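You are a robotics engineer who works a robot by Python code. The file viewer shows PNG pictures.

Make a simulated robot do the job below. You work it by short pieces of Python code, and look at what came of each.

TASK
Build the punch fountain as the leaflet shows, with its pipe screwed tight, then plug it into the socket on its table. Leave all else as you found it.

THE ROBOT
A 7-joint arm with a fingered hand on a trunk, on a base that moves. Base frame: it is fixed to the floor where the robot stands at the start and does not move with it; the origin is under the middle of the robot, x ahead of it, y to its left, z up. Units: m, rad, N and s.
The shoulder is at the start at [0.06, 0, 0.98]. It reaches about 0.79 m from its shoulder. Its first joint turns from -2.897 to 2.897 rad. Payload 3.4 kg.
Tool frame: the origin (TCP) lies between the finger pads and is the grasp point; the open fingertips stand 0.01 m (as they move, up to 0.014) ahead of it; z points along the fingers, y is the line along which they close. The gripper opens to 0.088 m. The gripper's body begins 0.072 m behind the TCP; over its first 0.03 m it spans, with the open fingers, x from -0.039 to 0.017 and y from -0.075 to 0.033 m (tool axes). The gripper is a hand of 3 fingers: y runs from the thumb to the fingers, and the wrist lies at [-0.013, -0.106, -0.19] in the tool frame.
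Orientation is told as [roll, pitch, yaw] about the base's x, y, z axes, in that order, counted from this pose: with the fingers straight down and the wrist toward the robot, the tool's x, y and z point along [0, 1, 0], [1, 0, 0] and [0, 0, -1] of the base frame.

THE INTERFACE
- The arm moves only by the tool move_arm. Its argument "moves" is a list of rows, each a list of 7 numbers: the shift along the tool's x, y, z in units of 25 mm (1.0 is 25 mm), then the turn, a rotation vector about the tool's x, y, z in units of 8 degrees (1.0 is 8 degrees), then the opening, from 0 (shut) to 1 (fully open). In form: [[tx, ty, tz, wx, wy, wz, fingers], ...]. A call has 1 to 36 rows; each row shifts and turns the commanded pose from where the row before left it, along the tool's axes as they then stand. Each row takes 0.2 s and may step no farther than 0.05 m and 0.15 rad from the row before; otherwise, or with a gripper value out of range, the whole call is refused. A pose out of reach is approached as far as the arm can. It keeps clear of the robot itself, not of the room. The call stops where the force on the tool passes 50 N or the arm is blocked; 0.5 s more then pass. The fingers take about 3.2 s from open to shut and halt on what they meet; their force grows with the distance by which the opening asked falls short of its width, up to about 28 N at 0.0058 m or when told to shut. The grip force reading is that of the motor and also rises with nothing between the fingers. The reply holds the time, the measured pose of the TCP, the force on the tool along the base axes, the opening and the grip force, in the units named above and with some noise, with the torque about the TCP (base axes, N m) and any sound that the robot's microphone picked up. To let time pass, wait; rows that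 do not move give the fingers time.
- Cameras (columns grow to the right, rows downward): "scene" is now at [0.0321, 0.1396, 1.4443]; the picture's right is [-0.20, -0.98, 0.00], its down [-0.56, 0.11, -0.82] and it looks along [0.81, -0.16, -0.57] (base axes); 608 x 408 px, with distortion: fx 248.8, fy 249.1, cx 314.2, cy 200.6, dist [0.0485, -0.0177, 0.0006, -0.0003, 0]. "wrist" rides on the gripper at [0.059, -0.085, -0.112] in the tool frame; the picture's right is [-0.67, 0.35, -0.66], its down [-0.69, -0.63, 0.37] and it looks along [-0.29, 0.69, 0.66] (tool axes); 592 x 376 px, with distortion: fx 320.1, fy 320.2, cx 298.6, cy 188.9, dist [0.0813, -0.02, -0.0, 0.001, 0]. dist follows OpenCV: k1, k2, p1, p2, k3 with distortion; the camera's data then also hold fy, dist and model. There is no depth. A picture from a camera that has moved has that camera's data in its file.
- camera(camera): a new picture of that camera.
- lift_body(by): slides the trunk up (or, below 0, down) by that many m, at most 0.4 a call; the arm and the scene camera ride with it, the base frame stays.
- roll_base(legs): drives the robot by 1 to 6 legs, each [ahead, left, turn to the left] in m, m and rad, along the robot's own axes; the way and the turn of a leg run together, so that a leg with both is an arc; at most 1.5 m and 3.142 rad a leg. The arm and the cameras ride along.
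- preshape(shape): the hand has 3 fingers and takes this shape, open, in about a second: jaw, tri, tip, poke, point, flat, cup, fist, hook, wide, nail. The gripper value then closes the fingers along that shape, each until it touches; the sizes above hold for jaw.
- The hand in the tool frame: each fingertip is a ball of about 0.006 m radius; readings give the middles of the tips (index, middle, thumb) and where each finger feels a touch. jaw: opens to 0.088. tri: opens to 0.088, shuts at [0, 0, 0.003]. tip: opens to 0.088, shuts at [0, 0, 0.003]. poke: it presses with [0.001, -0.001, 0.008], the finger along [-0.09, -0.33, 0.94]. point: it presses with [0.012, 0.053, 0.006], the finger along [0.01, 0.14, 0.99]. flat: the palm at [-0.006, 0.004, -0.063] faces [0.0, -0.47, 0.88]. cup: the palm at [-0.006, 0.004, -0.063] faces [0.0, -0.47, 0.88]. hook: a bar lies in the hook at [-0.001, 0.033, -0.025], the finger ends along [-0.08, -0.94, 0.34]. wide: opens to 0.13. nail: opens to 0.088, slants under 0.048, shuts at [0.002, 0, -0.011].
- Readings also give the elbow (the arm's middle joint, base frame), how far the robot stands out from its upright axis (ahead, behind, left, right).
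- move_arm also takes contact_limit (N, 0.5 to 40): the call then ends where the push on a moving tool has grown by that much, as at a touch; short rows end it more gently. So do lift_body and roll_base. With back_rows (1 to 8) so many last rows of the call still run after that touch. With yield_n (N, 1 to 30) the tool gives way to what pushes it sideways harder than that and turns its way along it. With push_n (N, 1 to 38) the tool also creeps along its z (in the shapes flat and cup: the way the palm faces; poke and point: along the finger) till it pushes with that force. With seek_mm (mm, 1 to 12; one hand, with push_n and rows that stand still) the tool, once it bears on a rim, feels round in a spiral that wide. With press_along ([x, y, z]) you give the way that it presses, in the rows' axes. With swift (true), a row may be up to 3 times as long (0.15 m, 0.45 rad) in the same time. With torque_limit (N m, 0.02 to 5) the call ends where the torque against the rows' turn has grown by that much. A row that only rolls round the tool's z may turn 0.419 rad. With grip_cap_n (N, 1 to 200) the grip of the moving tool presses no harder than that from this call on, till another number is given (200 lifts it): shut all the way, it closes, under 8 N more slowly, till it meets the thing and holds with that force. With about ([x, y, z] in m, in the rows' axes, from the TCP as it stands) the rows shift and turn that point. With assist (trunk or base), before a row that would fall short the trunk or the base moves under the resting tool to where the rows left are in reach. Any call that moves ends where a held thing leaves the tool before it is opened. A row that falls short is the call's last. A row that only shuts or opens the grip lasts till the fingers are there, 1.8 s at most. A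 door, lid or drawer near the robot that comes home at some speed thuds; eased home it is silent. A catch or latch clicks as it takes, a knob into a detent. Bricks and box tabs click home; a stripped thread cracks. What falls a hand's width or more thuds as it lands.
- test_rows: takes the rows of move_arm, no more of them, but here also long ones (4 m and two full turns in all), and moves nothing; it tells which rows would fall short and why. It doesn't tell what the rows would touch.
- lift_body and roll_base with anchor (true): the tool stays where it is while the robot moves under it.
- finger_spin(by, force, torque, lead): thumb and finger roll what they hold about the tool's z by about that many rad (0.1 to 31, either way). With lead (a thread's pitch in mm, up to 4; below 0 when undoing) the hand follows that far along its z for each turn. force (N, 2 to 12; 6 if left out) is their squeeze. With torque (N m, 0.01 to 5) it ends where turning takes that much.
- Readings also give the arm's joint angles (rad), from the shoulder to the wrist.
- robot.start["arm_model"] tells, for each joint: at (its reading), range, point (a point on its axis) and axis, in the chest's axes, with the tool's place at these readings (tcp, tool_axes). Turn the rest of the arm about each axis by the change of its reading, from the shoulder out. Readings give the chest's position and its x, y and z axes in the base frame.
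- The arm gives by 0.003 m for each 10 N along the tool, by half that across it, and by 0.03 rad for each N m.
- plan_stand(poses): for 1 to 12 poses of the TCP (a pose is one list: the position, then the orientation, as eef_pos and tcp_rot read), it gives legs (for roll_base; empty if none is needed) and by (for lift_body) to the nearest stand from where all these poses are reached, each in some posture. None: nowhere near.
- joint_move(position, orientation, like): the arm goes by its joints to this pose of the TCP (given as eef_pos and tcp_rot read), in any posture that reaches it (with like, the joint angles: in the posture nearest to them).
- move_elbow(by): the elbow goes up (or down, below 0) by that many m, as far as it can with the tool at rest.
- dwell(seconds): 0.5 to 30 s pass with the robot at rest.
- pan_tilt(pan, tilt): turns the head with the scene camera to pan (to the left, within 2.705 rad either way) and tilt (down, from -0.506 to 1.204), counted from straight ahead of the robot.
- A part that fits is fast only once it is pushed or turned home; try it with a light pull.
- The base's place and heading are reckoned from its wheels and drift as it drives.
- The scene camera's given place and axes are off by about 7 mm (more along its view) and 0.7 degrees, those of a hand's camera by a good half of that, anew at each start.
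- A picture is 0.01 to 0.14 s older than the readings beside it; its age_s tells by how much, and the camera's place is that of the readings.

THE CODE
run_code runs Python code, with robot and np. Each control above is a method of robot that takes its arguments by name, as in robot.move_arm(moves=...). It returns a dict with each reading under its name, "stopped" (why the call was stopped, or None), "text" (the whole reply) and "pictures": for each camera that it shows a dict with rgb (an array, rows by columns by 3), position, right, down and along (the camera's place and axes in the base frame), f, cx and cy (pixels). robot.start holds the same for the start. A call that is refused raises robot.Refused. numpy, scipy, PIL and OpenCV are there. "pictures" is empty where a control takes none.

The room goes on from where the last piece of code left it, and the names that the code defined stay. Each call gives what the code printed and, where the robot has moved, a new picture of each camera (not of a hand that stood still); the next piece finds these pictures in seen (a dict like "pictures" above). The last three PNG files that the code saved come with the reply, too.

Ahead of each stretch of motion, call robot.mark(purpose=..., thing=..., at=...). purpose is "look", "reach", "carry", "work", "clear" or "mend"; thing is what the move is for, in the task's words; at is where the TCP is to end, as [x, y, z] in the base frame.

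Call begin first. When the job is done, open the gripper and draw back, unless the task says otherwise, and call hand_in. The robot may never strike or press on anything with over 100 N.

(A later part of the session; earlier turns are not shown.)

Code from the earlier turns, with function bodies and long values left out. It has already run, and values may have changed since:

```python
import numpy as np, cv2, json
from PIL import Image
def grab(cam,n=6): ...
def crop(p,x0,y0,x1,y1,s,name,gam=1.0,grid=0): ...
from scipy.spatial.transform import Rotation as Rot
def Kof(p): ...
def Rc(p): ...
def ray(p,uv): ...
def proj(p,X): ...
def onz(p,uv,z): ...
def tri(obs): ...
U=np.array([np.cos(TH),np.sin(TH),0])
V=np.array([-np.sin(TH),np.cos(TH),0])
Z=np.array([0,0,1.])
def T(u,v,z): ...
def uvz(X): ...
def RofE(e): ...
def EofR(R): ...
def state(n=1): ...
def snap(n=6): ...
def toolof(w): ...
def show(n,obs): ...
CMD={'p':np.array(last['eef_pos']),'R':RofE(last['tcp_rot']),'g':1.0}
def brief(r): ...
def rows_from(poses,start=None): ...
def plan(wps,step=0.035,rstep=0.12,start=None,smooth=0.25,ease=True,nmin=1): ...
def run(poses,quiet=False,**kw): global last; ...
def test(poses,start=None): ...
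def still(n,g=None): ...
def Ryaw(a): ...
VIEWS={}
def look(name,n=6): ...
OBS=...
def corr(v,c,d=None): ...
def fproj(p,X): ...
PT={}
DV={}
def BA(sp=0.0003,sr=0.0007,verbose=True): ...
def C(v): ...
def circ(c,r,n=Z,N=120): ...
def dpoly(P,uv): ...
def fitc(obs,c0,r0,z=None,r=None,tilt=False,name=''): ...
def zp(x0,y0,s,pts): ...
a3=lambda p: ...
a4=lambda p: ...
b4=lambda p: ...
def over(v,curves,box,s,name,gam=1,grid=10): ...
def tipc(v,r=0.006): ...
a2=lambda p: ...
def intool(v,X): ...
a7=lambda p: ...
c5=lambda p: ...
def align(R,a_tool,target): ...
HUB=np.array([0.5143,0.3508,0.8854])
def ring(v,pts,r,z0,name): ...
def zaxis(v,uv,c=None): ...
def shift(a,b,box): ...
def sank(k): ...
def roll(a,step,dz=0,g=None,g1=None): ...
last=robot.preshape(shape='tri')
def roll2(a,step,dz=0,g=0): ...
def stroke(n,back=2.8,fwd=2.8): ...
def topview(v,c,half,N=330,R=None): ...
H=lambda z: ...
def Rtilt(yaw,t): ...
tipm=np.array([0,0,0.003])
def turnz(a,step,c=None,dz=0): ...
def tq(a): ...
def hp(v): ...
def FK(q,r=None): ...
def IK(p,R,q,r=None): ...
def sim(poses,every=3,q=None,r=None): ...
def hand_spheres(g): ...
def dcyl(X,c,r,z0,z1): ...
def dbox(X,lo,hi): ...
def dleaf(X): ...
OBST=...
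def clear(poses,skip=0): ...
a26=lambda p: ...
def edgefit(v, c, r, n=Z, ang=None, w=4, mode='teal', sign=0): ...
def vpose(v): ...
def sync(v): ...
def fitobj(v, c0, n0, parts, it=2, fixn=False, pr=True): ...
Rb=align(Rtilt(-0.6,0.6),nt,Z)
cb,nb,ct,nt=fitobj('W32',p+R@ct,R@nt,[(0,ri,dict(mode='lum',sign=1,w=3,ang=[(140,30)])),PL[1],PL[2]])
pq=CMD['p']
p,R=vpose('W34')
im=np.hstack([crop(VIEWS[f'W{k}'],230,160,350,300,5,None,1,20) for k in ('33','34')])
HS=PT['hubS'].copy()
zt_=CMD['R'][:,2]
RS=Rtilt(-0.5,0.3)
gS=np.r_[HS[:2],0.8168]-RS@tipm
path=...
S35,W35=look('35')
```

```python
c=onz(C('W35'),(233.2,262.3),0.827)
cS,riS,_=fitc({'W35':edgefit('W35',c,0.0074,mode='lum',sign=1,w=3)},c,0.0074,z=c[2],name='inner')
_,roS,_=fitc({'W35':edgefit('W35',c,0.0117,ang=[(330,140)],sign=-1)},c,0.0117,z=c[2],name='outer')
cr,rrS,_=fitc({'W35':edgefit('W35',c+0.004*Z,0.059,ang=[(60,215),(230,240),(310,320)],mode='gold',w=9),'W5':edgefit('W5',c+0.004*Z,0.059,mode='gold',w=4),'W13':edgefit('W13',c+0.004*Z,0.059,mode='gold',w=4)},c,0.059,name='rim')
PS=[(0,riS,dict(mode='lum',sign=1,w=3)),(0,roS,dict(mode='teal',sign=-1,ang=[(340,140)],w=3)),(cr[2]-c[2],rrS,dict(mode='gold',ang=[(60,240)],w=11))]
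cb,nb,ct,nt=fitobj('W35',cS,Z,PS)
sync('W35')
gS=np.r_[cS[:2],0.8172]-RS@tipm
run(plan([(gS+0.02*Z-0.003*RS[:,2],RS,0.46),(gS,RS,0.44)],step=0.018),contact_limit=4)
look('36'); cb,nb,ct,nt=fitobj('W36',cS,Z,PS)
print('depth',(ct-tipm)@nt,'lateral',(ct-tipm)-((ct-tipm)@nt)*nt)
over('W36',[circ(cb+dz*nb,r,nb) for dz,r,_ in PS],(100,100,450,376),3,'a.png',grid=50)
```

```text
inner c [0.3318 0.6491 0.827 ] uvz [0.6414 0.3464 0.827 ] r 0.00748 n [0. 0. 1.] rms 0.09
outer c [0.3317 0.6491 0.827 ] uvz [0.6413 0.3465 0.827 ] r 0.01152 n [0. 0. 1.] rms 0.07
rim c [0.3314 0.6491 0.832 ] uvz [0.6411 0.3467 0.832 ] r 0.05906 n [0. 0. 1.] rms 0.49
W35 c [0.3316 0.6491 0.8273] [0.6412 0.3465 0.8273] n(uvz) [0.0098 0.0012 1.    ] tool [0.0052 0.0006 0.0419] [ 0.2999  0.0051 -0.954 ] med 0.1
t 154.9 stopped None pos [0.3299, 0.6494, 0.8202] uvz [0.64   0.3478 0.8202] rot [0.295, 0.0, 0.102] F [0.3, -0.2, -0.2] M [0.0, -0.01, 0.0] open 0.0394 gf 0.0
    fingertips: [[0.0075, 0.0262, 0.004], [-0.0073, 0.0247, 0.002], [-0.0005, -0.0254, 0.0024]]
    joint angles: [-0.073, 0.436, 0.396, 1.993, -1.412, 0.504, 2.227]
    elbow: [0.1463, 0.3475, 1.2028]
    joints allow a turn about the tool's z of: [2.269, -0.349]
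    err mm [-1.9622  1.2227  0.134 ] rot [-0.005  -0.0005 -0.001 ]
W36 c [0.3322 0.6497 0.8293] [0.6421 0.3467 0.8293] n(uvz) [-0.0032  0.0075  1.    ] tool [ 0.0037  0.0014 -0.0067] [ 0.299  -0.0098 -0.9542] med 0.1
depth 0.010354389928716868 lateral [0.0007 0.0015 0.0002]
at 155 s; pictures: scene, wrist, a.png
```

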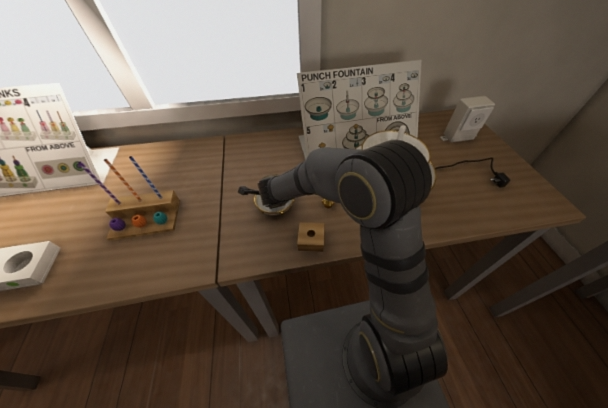

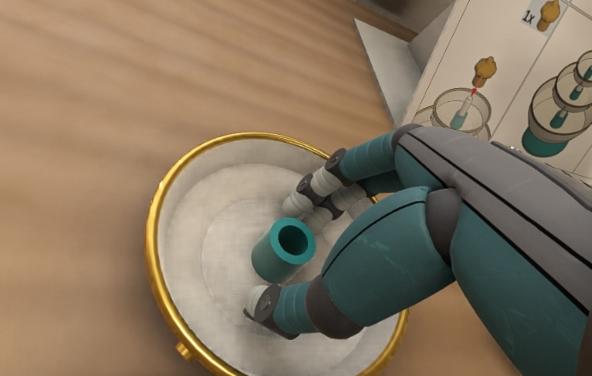

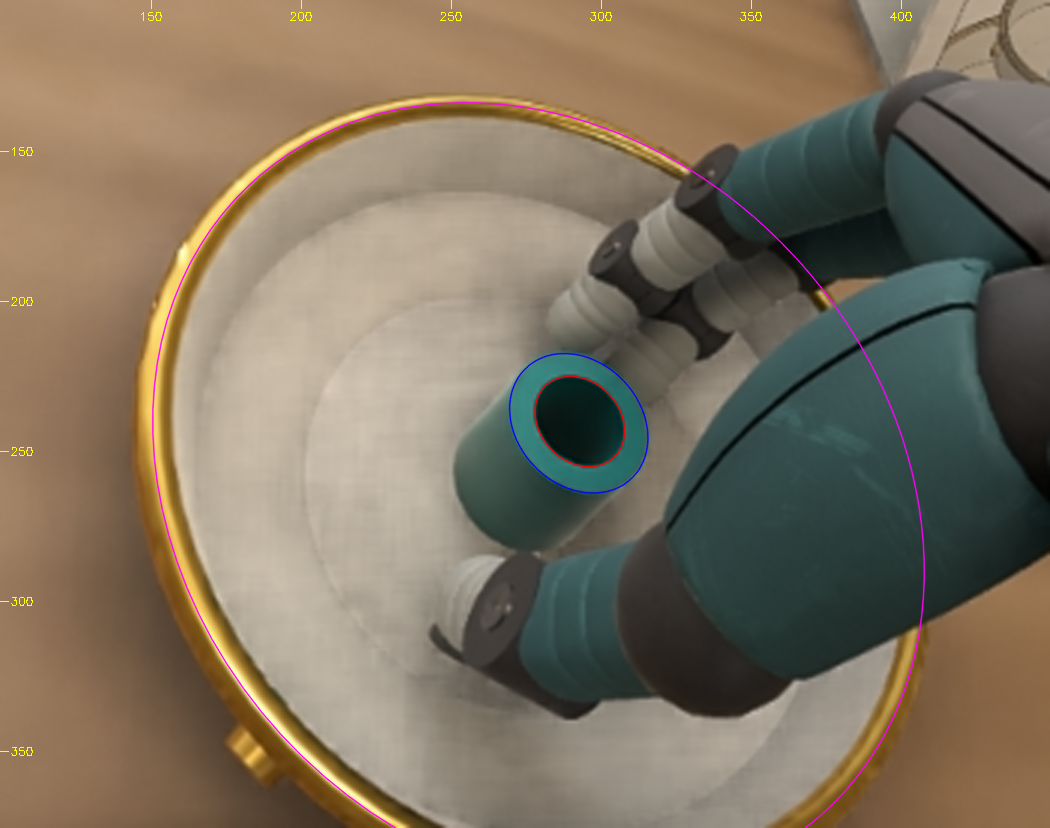

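```python
run(still(3,0.0),grip_cap_n=12)
if last['opening']>0.012:
    robot.mark(purpose="carry", thing="small bowl", at=list(H(1.015)))
    Rb=align(Rtilt(-0.5,0.3),nt,Z); tp=H(1.092)-Rb@ct; pq=CMD['p']
    path=plan([(pq+0.06*Z,None,0),(T(0.632,0.29,1.01),None,0),(T(0.625,0.15,1.11),Rb,0),(tp+0.015*Z+0.02*V,Rb,0),(tp,Rb,0)],step=0.03,smooth=0.8)
    print([ (round(float(np.linalg.norm((p-HUB)[:2])),3),round(float((p+R@ct)[2]-0.025),3)) for p,R,g in path])
    run(path)
    look('37'); p,R=vpose('W37'); cb,nb,ct,nt=fitobj('W37',p+R@ct,R@nt,PS); print(uvz(cb-HUB),p,EofR(R))
    over('S37',[circ(cb+0.005*nb,rrS,nb),circ(cb,riS,nb),[HUB,H(1.09)]],(330,60,470,220),6,'a.png',0.7)
```

```text
t 156.9 stopped None pos [0.3299, 0.6494, 0.8204] uvz [0.64   0.3478 0.8204] rot [0.295, 0.0, 0.1] F [0.5, 0.5, 0.8] M [0.02, 0.01, -0.02] open 0.0145 gf 8.5
    mean force: [0.16, -0.23, 0.23]
    fingertips: [[0.008, 0.0112, 0.0037], [-0.0078, 0.0129, 0.0031], [0.0004, -0.0165, 0.002]]
    touch: [[0.0055, 0.0086, 0.0045], [-0.0057, 0.0096, 0.0045], [0.0002, -0.013, 0.0027]]
    joint angles: [-0.073, 0.436, 0.396, 1.993, -1.412, 0.506, 2.227]
    elbow: [0.1463, 0.3475, 1.2028]
    joints allow a turn about the tool's z of: [2.269, -0.349]
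    err mm [-1.9622  1.2227  0.334 ] rot [-0.005  -0.0005 -0.003 ]
[(0.349, 0.817), (0.347, 0.847), (0.341, 0.875), (0.332, 0.903), (0.32, 0.93), (0.308, 0.957), (0.294, 0.982), (0.275, 1.003), (0.252, 1.021), (0.228, 1.039), (0.204, 1.056), (0.18, 1.073), (0.154, 1.084), (0.127, 1.089), (0.098, 1.088), (0.068, 1.086), (0.039, 1.082), (0.011, 1.076), (0.002, 1.067)]
t 162.2 stopped None pos [0.5114, 0.3515, 1.0847] uvz [ 0.6205 -0.0005  1.0847] rot [0.299, 0.006, 0.101] F [-0.1, -0.3, 0.2] M [-0.03, 0.04, -0.04] open 0.0135 gf 12.2
    fingertips: [[0.0072, 0.0103, 0.0044], [-0.0078, 0.0129, 0.0031], [0.0004, -0.0165, 0.002]]
    touch: [[0.006, 0.0083, 0.0047], [-0.0059, 0.0094, 0.0048], [-0.0001, -0.0131, 0.0031]]
    joint angles: [0.539, 0.079, -0.023, 1.511, 0.33, 0.925, -0.049]
    elbow: [0.1019, 0.2536, 1.2352]
    joints allow a turn about the tool's z of: [1.571, -1.745]
    err mm [-1.6147  2.4154  0.1918] rot [-0.0043 -0.0043 -0.002 ]
W37 c [0.5082 0.3513 1.0973] [0.6179 0.0011 1.0973] n(uvz) [0.0909 0.0754 0.993 ] tool [ 0.0044 -0.0029 -0.0114] [ 0.3979  0.0356 -0.9167] med 1.18
[-0.0047  0.0039  0.2119] [0.5111 0.3507 1.0851] [0.2992 0.0076 0.0988]
at 162 s; pictures: scene, wrist, a.png
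```

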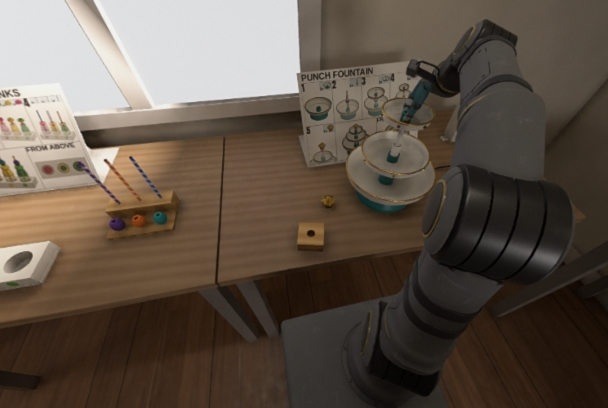

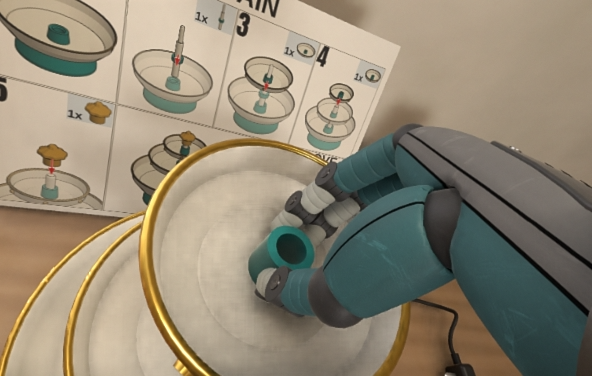

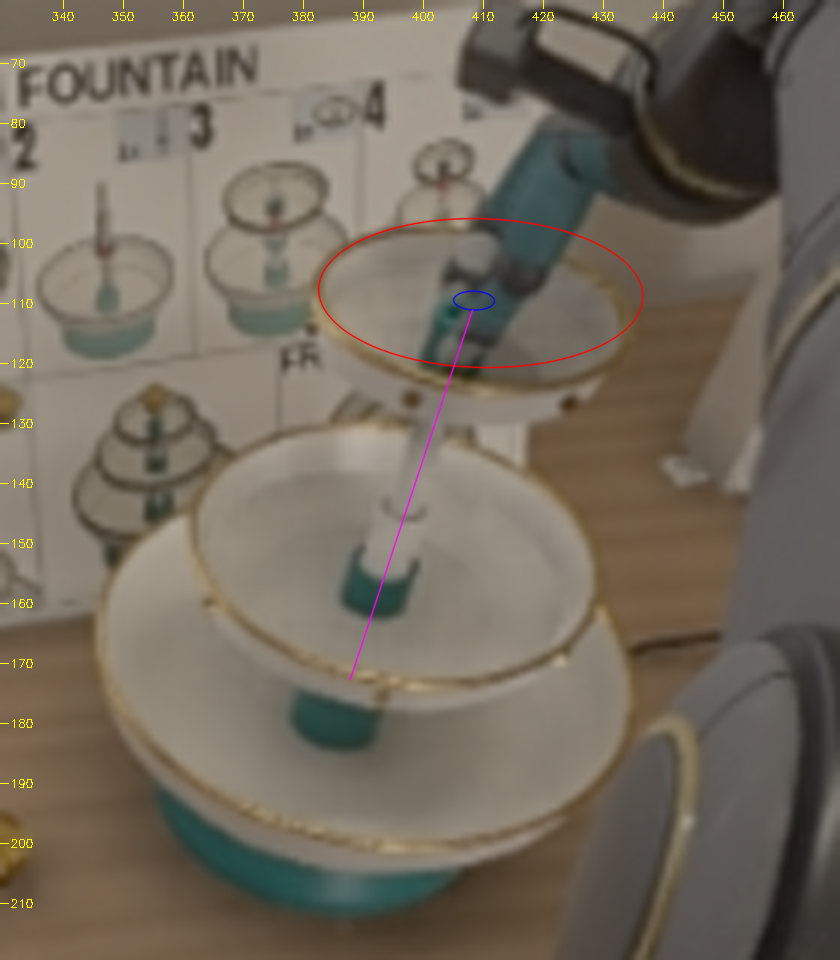

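```python
c0=onz(C('W37'),(290.3,248),p[2]+0.0075)
PS[2]=(PS[2][0],rrS,dict(mode='gold',ang=[(70,235)],w=9))
cb,nb,ct,nt=fitobj('W37',c0,Z,PS,it=4); print('top',uvz(cb-HUB),'bottom',uvz(cb-0.025*nb-HUB))
fitc({'W37':edgefit('W37',H(0.972),0.0915,ang=[(118,195)],mode='gold',w=8)},H(0.972),0.0915,r=0.0915,z=0.972,name='L rim')
fitc({'W37':edgefit('W37',H(0.912),0.1265,ang=[(112,185)],mode='gold',w=8)},H(0.912),0.1265,r=0.1265,z=0.912,name='basin rim')
fitc({k:edgefit(k,H(0.912),0.1265,ang=[(50,130)],mode='gold',w=6) for k in ['W8','W9','W12','W13','W15','W19a','W20','W23']},H(0.912),0.1265,name='basin all')
over('W37',[circ(cb+dz*nb,r,nb) for dz,r,_ in PS]+[circ(H(0.972),0.0915),circ(H(0.912),0.1265)],(0,120,430,376),3,'a.png',grid=50)
```

```text
W37 c [0.508  0.3511 1.0928] [0.6175 0.0011 1.0928] n(uvz) [ 0.042  -0.0121  0.999 ] tool [ 0.0029 -0.0031 -0.0071] [ 0.3039  0.035  -0.9521] med 0.1
top [-0.005   0.0038  0.2074] bottom [-0.0061  0.0041  0.1824]
L rim c [0.5155 0.351  0.972 ] uvz [ 0.6236 -0.0032  0.972 ] r 0.0915 n [0. 0. 1.] rms 2.33
basin rim c [0.5122 0.3514 0.912 ] uvz [ 0.6212 -0.001   0.912 ] r 0.1265 n [0. 0. 1.] rms 0.91
basin all c [0.5142 0.3501 0.9105] uvz [ 0.622  -0.0032  0.9105] r 0.1283 n [0. 0. 1.] rms 1.09
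at 162 s; pictures: a.png
```

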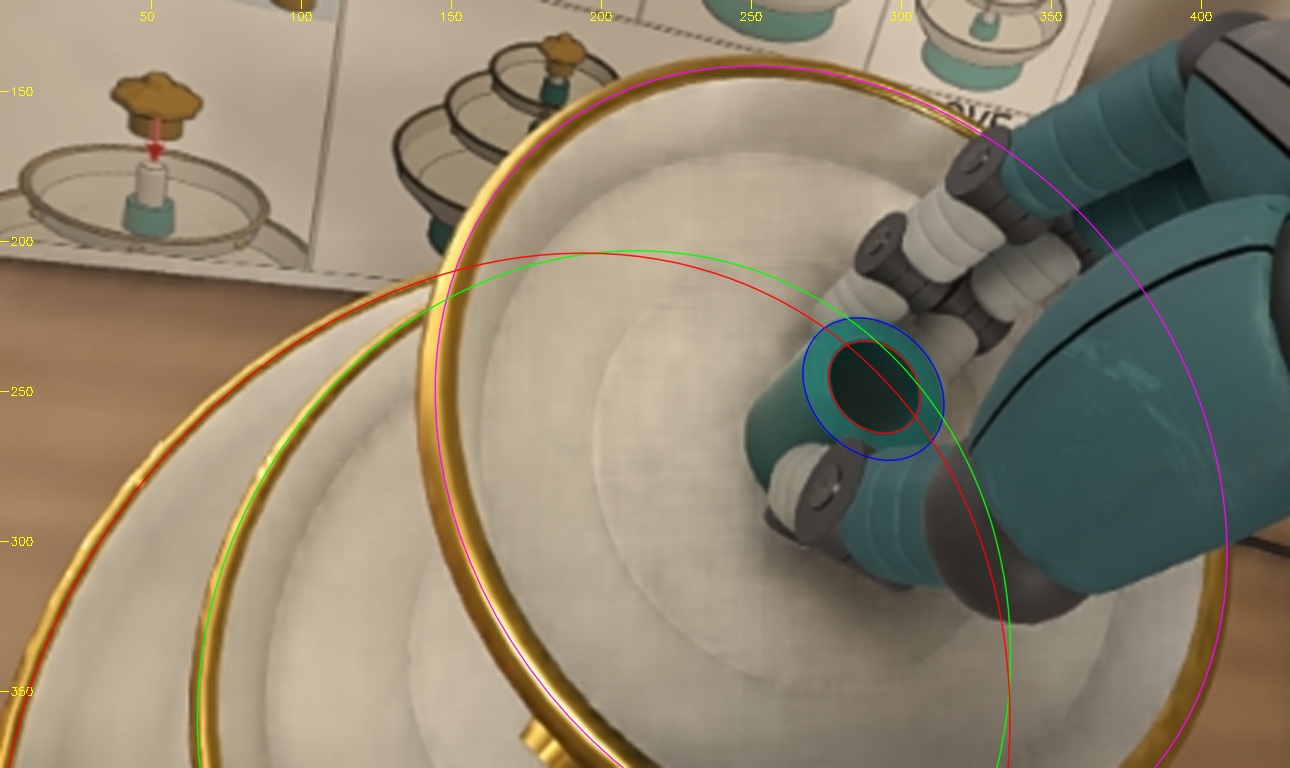

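```python
PTOP=T(0.6222,-0.003,1.052)
def avgpose(v):
    p,R=vpose(v); return (p+np.array(last['eef_pos']))/2,Rot.from_matrix([R,RofE(last['tcp_rot'])]).mean().as_matrix()
CMD['p'],CMD['R']=avgpose('W37')
Rb=align(CMD['R'],nt,Z); tp=PTOP+0.031*Z-Rb@ct
run(plan([(tp+0.006*Z,Rb,0),(tp,Rb,0)],step=0.005,ease=False))
look('38'); p,R=vpose('W38'); cb,nb,ct,nt=fitobj('W38',p+R@ct,R@nt,PS,it=3); print('bottom',uvz(cb-0.025*nb-PTOP),'by eef',uvz(np.array(last['eef_pos'])+RofE(last['tcp_rot'])@(ct-0.025*nt)-PTOP))
over('S38',[circ(cb+0.005*nb,rrS,nb),circ(H(0.972),0.0915),[HUB,H(1.09)]],(350,80,450,190),9,'a.png',0.7)
```

```text
t 163.2 stopped None pos [0.5162, 0.3515, 1.0762] uvz [ 0.6245 -0.0032  1.0762] rot [0.309, -0.036, 0.099] F [0.4, 0.6, -0.3] M [0.01, 0.03, 0.01] open 0.0135 gf 12.0
    fingertips: [[0.0072, 0.0103, 0.0044], [-0.0078, 0.0129, 0.0031], [0.0004, -0.0165, 0.002]]
    touch: [[0.0059, 0.0079, 0.0048], [-0.0062, 0.0089, 0.0051], [-0.0003, -0.0131, 0.0024]]
    joint angles: [0.546, 0.068, -0.023, 1.571, 0.372, 0.843, -0.098]
    elbow: [0.1012, 0.2546, 1.2349]
    joints allow a turn about the tool's z of: [1.571, -1.745]
    err mm [-1.4188  1.3705  0.744 ] rot [ 0.0001 -0.001  -0.0007]
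W38 c [0.5145 0.3499 1.0857] [ 0.6222 -0.0036  1.0857] n(uvz) [-0.0014 -0.0008  1.    ] tool [ 0.0029 -0.0031 -0.0071] [ 0.3054  0.0347 -0.9516] med 0.1
bottom [ 0.     -0.0006  0.0087] by eef [-0.0004  0.0019  0.0067]
at 163 s; pictures: scene, wrist, a.png
```

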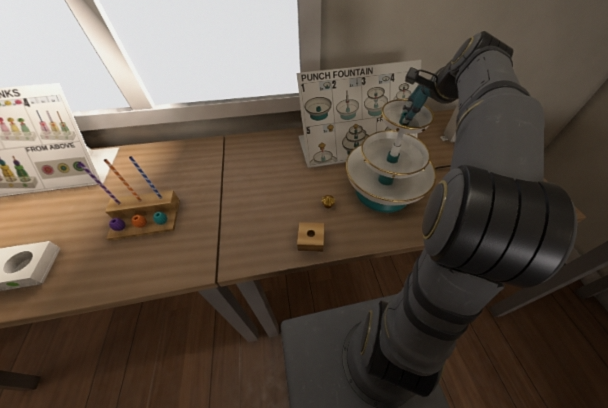

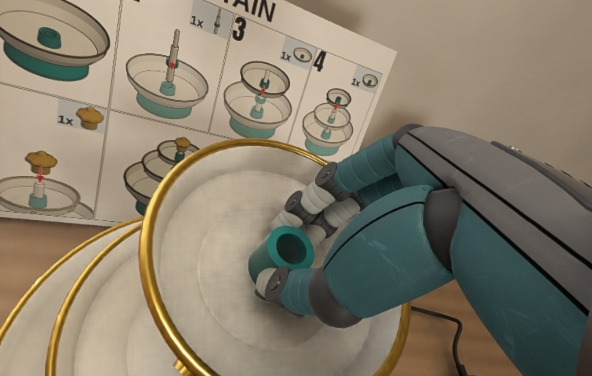

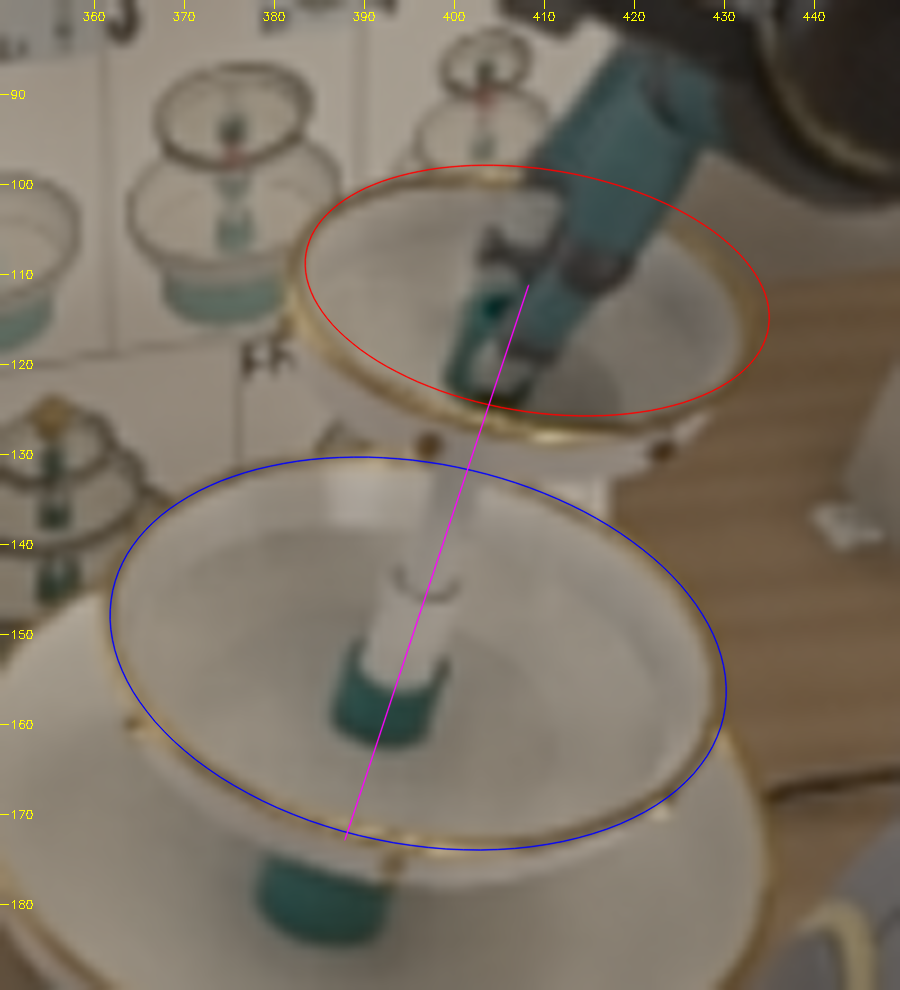

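```python
pq=CMD['p']-0.0005*V
run([(pq-z*Z,CMD['R'],0) for z in list(np.arange(0.002,0.018,0.002))+list(np.arange(0.019,0.056,0.0045))+list(np.arange(0.058,0.069,0.002))],contact_limit=4)
look('39'); p,R=vpose('W39'); cb,nb,ct,nt=fitobj('W39',p+R@ct,R@nt,[(0,riS,dict(mode='lum',sign=1,w=3,ang=[(150,320)])),(0,roS,dict(mode='teal',sign=-1,ang=[(100,150)],w=3)),PS[2]],it=3); print('bottom',uvz(cb-0.025*nb-PTOP))
crop(VIEWS['W39'],220,150,370,320,6,'a.png',1,10)
crop(VIEWS['S39'],350,80,450,190,9,'b.png',0.7,10)
```

```text
t 166.6 stopped stopped in row 15: the force on the tool changed by as much as was asked; the commanded pose now lies on the row's line, as far along as the tool got pos [0.5163, 0.3504, 1.0415] uvz [ 0.624  -0.0042  1.0415] rot [0.309, -0.036, 0.099] F [2.5, 0.6, -1.6] M [-0.02, 0.03, -0.02] open 0.0132 gf 12.3
    fingertips: [[0.008, 0.0107, 0.0034], [-0.008, 0.0128, 0.0038], [0.0004, -0.0165, 0.002]]
    touch: [[0.0064, 0.0093, 0.0044], [-0.0063, 0.0084, 0.005], [-0.0001, -0.0131, 0.0026]]
    joint angles: [0.548, 0.07, -0.024, 1.681, 0.415, 0.742, -0.161]
    elbow: [0.1012, 0.2546, 1.2349]
    joints allow a turn about the tool's z of: [1.745, -1.92]
    stopped in row 15: the force on the tool changed by as much as was asked; the commanded pose now lies on the row's line, as far along as the tool got
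    err mm [0. 0. 0.] rot [0. 0. 0.]
W39 c [0.5141 0.351  1.0461] [ 0.6224 -0.0025  1.0461] n(uvz) [-0.0204 -0.0075  0.9998] tool [ 0.0027 -0.0016 -0.0037] [ 0.2895  0.019  -0.957 ] med 0.46
bottom [ 0.0008  0.0007 -0.0309]
at 167 s; pictures: scene, wrist, a.png, b.png
```

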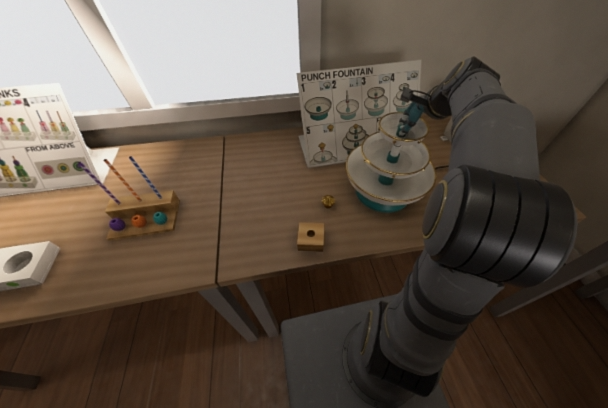

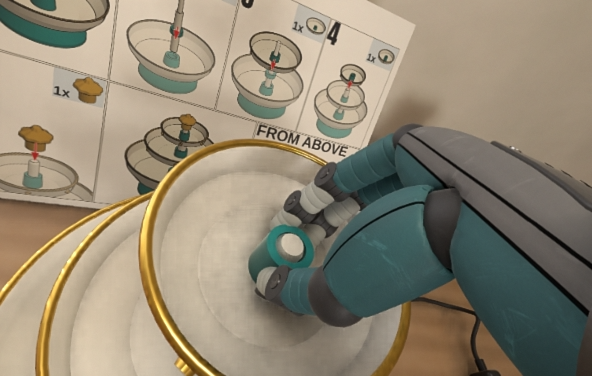

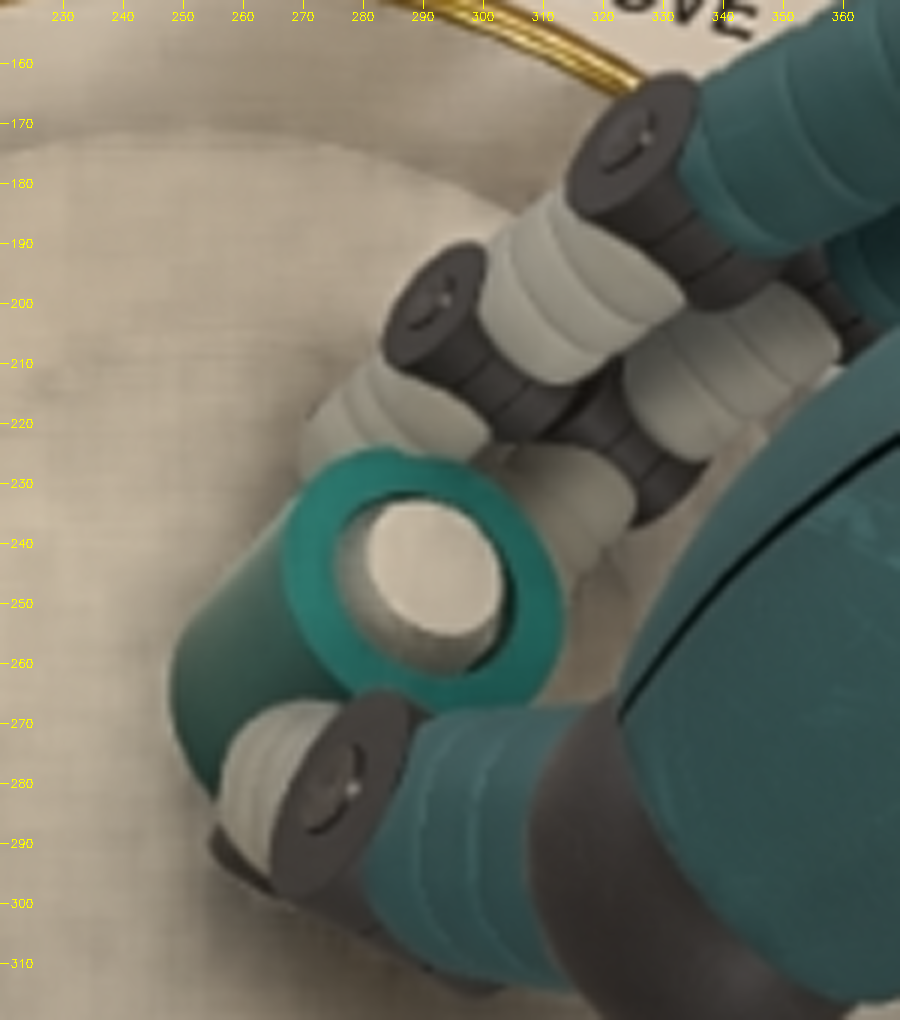

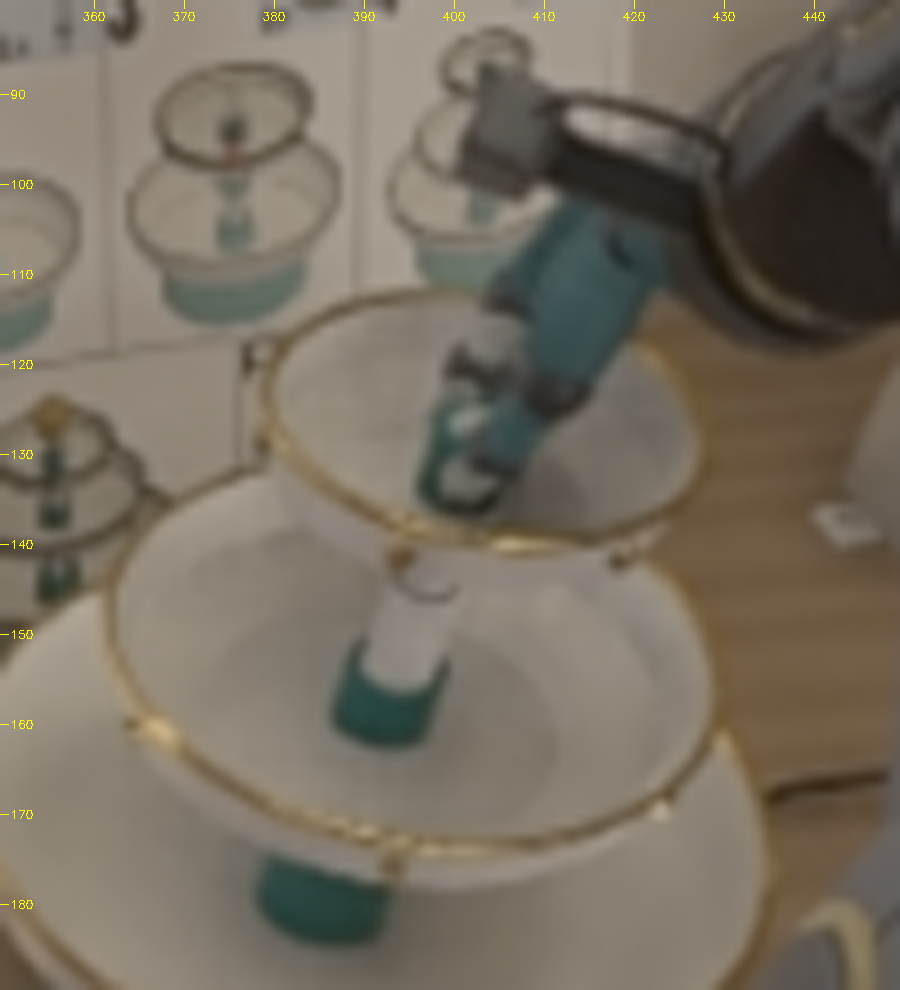

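```python
CMD['R']=Rb; pq=CMD['p']+np.array([0.001,0.0002,0])
ct=np.array([0.0029,-0.0031,-0.0071])
run([(pq-z*Z,CMD['R'],0) for z in [0.002]+list(np.arange(0.005,0.024,0.004))+list(np.arange(0.024,0.036,0.002))],contact_limit=8)
look('40'); p,R=vpose('W40'); print(p+R@ct)
crop(VIEWS['W40'],220,150,370,320,6,'a.png',1,10)
crop(VIEWS['S40'],350,80,450,190,9,'b.png',0.7,10)
```

```text
t 169.4 stopped None pos [0.5176, 0.3514, 1.0124] uvz [ 0.6256 -0.0041  1.0124] rot [0.309, -0.038, 0.1] F [0.6, -0.2, 5.3] M [0.04, -0.02, -0.03] open 0.0137 gf 12.1
    fingertips: [[0.0064, 0.0108, 0.0049], [-0.0085, 0.0121, 0.0037], [0.0009, -0.0171, 0.0039]]
    touch: [[0.0049, 0.0085, 0.0037], [-0.0054, 0.009, 0.0048], [0.0009, -0.0129, 0.0028]]
    joint angles: [0.55, 0.086, -0.019, 1.759, 0.464, 0.651, -0.223]
    elbow: [0.1056, 0.2558, 1.2379]
    joints allow a turn about the tool's z of: [1.92, -2.094]
    err mm [0.3 0.8 4.9] rot [ 0.0003 -0.003   0.0003]
[0.5152 0.351  1.0208]
at 169 s; pictures: scene, wrist, a.png, b.png
```

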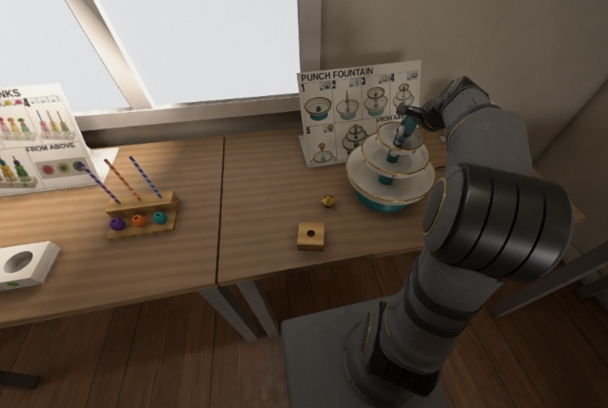

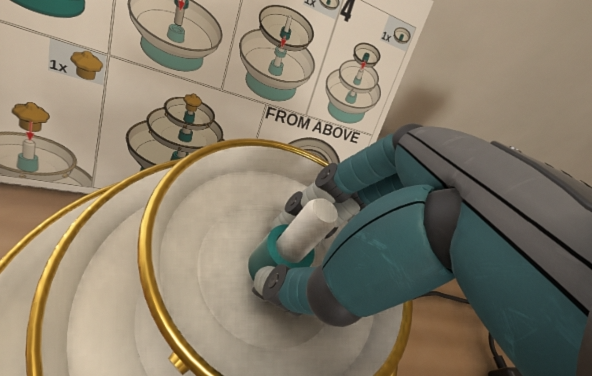

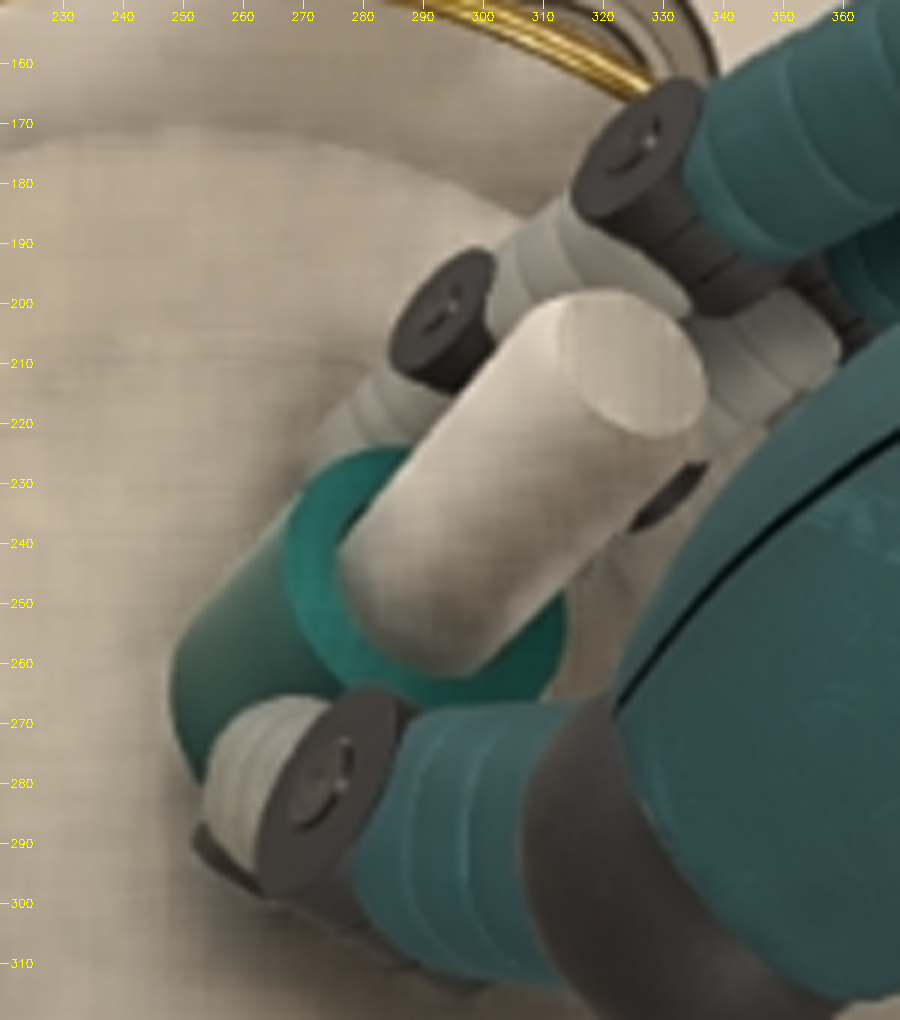

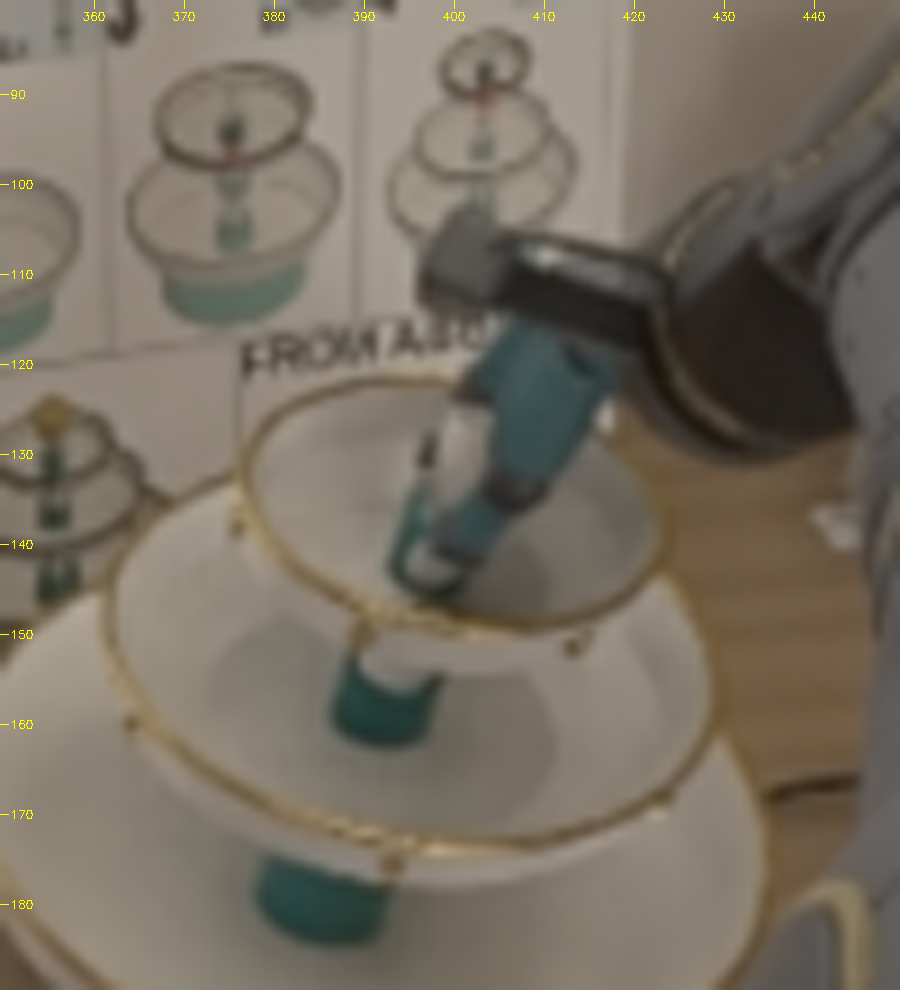

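```python
G=PT['gold'].copy(); print(G); Gz=lambda z:np.r_[G[:2],z]
cs=[circ(Gz(0.802),0.0125),circ(Gz(0.824),0.019),circ(G,0.004)]
ims=[]
for v,b,s in (('W35',(415,296,515,376),6),('W3',(135,130,210,190),8),('W2',(15,0,90,60),8),('W13',(80,85,155,145),8)):
    over(v,cs,b,s,'t.png',0.7); ims.append(np.array(Image.open('t.png')))
import os; os.remove('t.png')
Image.fromarray(np.vstack([np.hstack(ims[:2]),np.hstack(ims[2:])])).save('a.png')
for k,uv in (('W39',(291.8,244)),('W40',(324.6,210)),('W31',(298.2,220.3)),('W32',(298.5,187.3))): print(k,uvz(onz(C(k),uv,1.052)))
```

```text
[0.3899 0.4938 0.8417]
W39 [ 0.6211 -0.0016  1.052 ]
W40 [ 0.6236 -0.0027  1.052 ]
W31 [ 0.6222 -0.0029  1.052 ]
W32 [ 0.6218 -0.0026  1.052 ]
at 169 s; pictures: a.png
```

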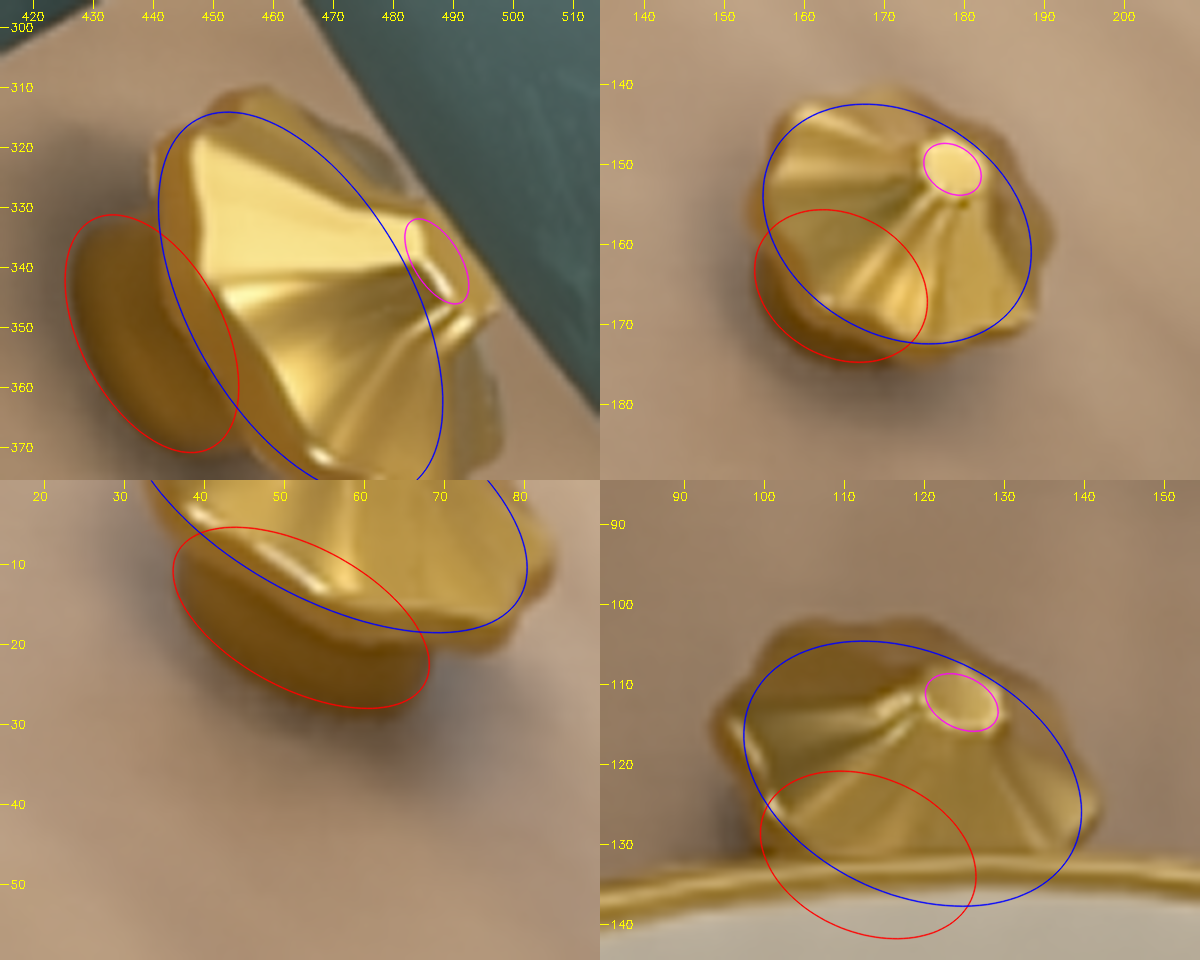

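```python
OBST['bowlS']=lambda X:np.hypot(np.linalg.norm(X[:,:2]-HUB[:2],axis=1)-0.06,np.maximum(X[:,2]-1.027,0)+np.minimum(X[:,2]-1.0,0))-0.003
RG_=Ryaw(-0.35); gG=Gz(0.8252)-RG_@tipm
st=dict(CMD,g=0.45,p=CMD['p']+0.003*Z)
path=plan([(st['p']+0.075*Z,Rtilt(-0.5,0.25),0.5),(T(0.60,0.10,1.10),Rtilt(-0.4,0.1),0.55),(T(0.592,0.195,1.03),RG_,0.62),(gG+0.045*Z,RG_,0.66)],start=st,step=0.03,smooth=0.5)
c=clear(path+[(gG,RG_,0.64)]); sim(path+[(gG,RG_,0.64)],4); t=test(path+[(gG,RG_,0.64)])
if min(c[k][0] for k in ('bowlS','bowlL','basin'))>0.008:
    robot.mark(purpose="clear", thing="small bowl", at=list(st['p']))
    run([(st['p'],CMD['R'],0),(st['p'],CMD['R'],0.45)],quiet=True)
    robot.mark(purpose="reach", thing="gold top", at=list(gG))
    run(path)
    S41,W41=look('41'); print(W41['tcp'],EofR(W41['R']))
    over('W41',[circ(Gz(0.802),0.0125),circ(Gz(0.823),0.0205),circ(Gz(0.828),0.0205),circ(G,0.004)],(160,190,330,340),6,'a.png')
```

```text
{'pipe': (0.005, 2), 'basin': (0.019, 17), 'leaf': (0.14, 17), 'table': (0.016, 17), 'bowlL': (0.056, 16), 'bowlS': (0.015, 0)}
0 [ 0.625 -0.005  1.025] [ 0.54  0.08 -0.02  1.72  0.42  0.7  -0.17] 0.0 elb [0.23 0.15 1.24] wr [ 0.5  -0.01  1.2 ]
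4 [0.612 0.05  1.089] [ 0.44 -0.03  0.04  1.6   0.12  0.9   0.09] 0.0 elb [0.21 0.17 1.24] wr [0.5  0.05 1.27]
8 [0.596 0.147 1.062] [ 0.32 -0.15  0.23  1.8  -0.15  0.86  0.39] 0.0 elb [0.18 0.19 1.24] wr [0.49 0.16 1.25]
12 [0.596 0.19  0.972] [ 0.3  -0.1   0.38  2.03 -0.39  0.65  0.7 ] 0.0 elb [0.19 0.19 1.24] wr [0.49 0.21 1.16]
16 [0.601 0.186 0.873] [ 0.3   0.1   0.39  2.18 -0.85  0.41  1.17] 0.0 elb [0.24 0.17 1.24] wr [0.5  0.21 1.06]
17 [0.601 0.186 0.828] [ 0.22  0.21  0.32  2.21 -1.23  0.35  1.55] 0.0001 elb [0.27 0.17 1.23] wr [0.5  0.21 1.02]
every row is in reach
fingertips at the last pose, as now bent (base frame): [[0.398, 0.502, 0.826], [0.403, 0.488, 0.827], [0.373, 0.489, 0.827]]
t 175.6 stopped None pos [0.3873, 0.4947, 0.8756] uvz [0.5995 0.1878 0.8756] rot [0.002, 0.001, 0.256] F [-0.5, 0.4, 0.4] M [0.0, -0.02, 0.01] open 0.0595 gf 0.0
    fingertips: [[0.008, 0.0348, 0.0042], [-0.0071, 0.0338, 0.0022], [0.0004, -0.0353, 0.0031]]
    joint angles: [0.276, 0.084, 0.367, 2.182, -0.819, 0.405, 1.134]
    elbow: [0.0954, 0.2815, 1.2363]
    joints allow a turn about the tool's z of: [2.967, 0.0]
    err mm [-2.6468  0.8678  2.4   ] rot [0.0017 0.0015 0.003 ]
[0.3876 0.494  0.8765] [0.0024 0.0023 0.2562]
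at 176 s; pictures: scene, wrist, a.png
```

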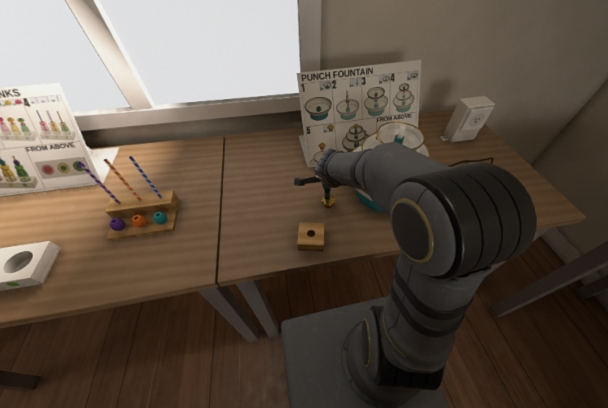

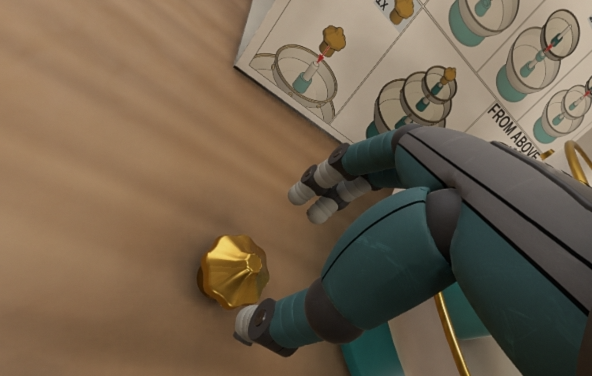

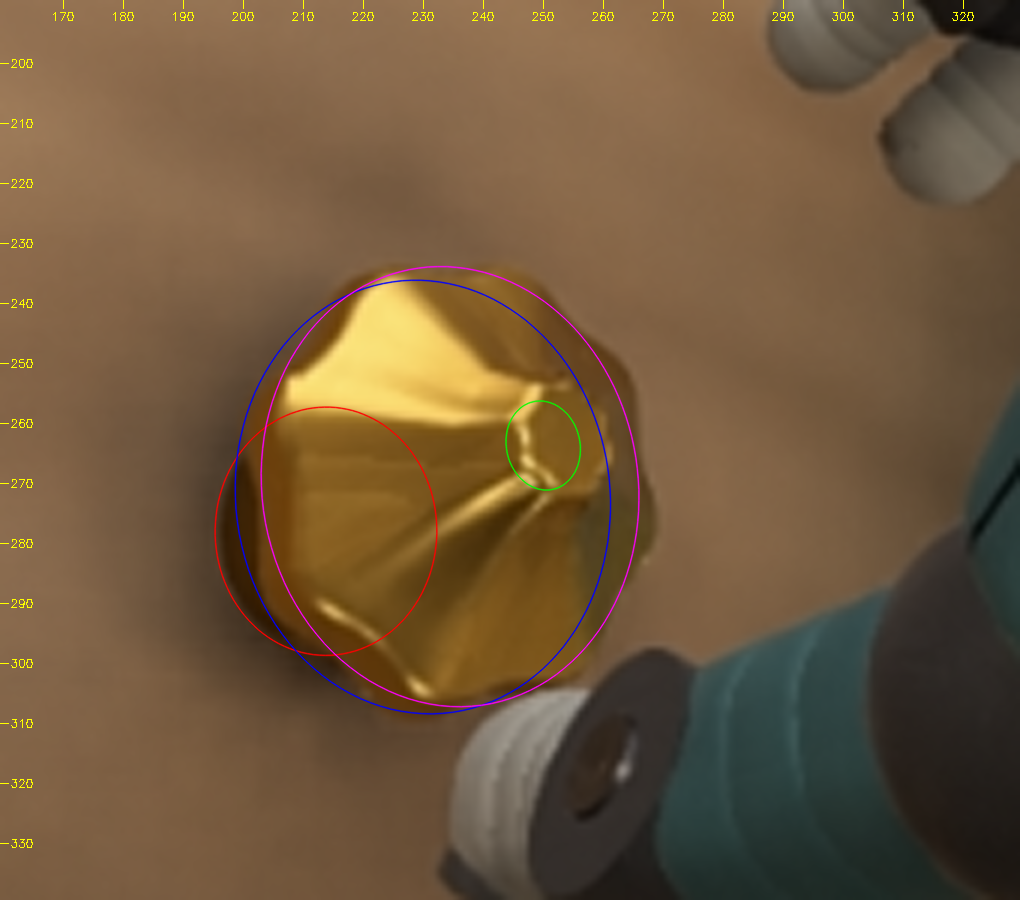

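```python
OBS['gold']['W41']=(253.6,262.5); OBS['gold']['W35']=(490.3,339.3); OBS['hubS']['W35']=(233.2,262.3)
BA(sp=0.001,sr=0.002,verbose=False); G=PT['gold'].copy(); print(G,PT['hubS'],DV['W41']*1000,DV['W35']*1000)
sync('W41')
gG=G-0.0165*Z-RG_@(tipm+[0,-0.001,0])
run(plan([(gG+0.02*Z,RG_,0.66),(gG,RG_,0.62)],step=0.018),contact_limit=4)
S42,W42=look('42'); print(W42['tcp'],EofR(W42['R']))
over('W42',[circ(G-0.04*Z,0.0125),circ(G-0.019*Z,0.0205),circ(G-0.014*Z,0.0205),circ(G,0.004)]+tipc('W42'),(210,170,360,330),6,'a.png')
```

```text
cost 19.52853426217753 W [ 0.0009 -0.0019 -0.0009 -0.0006  0.0035  0.002 ] [0.0006 0.0006 0.0014 0.0029 0.0027 0.0026] 
S [-0.0022  0.0004 -0.0057  0.0089  0.0109  0.0096]
W3 0 [0.2762 0.3907]
W3 2 [-3.3609  0.3797]
S2 2 [-0.8367  0.2344]
S2 0 [0.5175 0.8163]
W5 0 [ 0.9729 -0.8312]
W5 2 [ 0.5472 -0.1181]
[0.39   0.4936 0.843 ] [0.331  0.6493 0.8282] [-0.7807  0.1815 -0.5653  0.1863  0.6526 -0.0348] [ 0.1998  0.1318 -0.3145  0.2059  0.052   0.3609]
t 178.0 stopped None pos [0.3928, 0.4927, 0.8295] uvz [0.6029 0.183  0.8295] rot [0.0, 0.001, 0.256] F [-0.3, 0.1, -0.6] M [0.06, 0.01, -0.01] open 0.0567 gf 0.0
    fingertips: [[0.0073, 0.0333, 0.0039], [-0.0068, 0.0337, 0.0029], [0.0002, -0.0337, 0.0026]]
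    joint angles: [0.19, 0.209, 0.271, 2.206, -1.183, 0.332, 1.496]
    elbow: [0.1232, 0.295, 1.225]
    joints allow a turn about the tool's z of: [2.967, -0.175]
    err mm [ 1.8683 -1.131   0.0067] rot [-0.0003  0.001   0.003 ]
[0.3936 0.4932 0.8295] [0.0036 0.0034 0.2557]
at 178 s; pictures: scene, wrist, a.png
```

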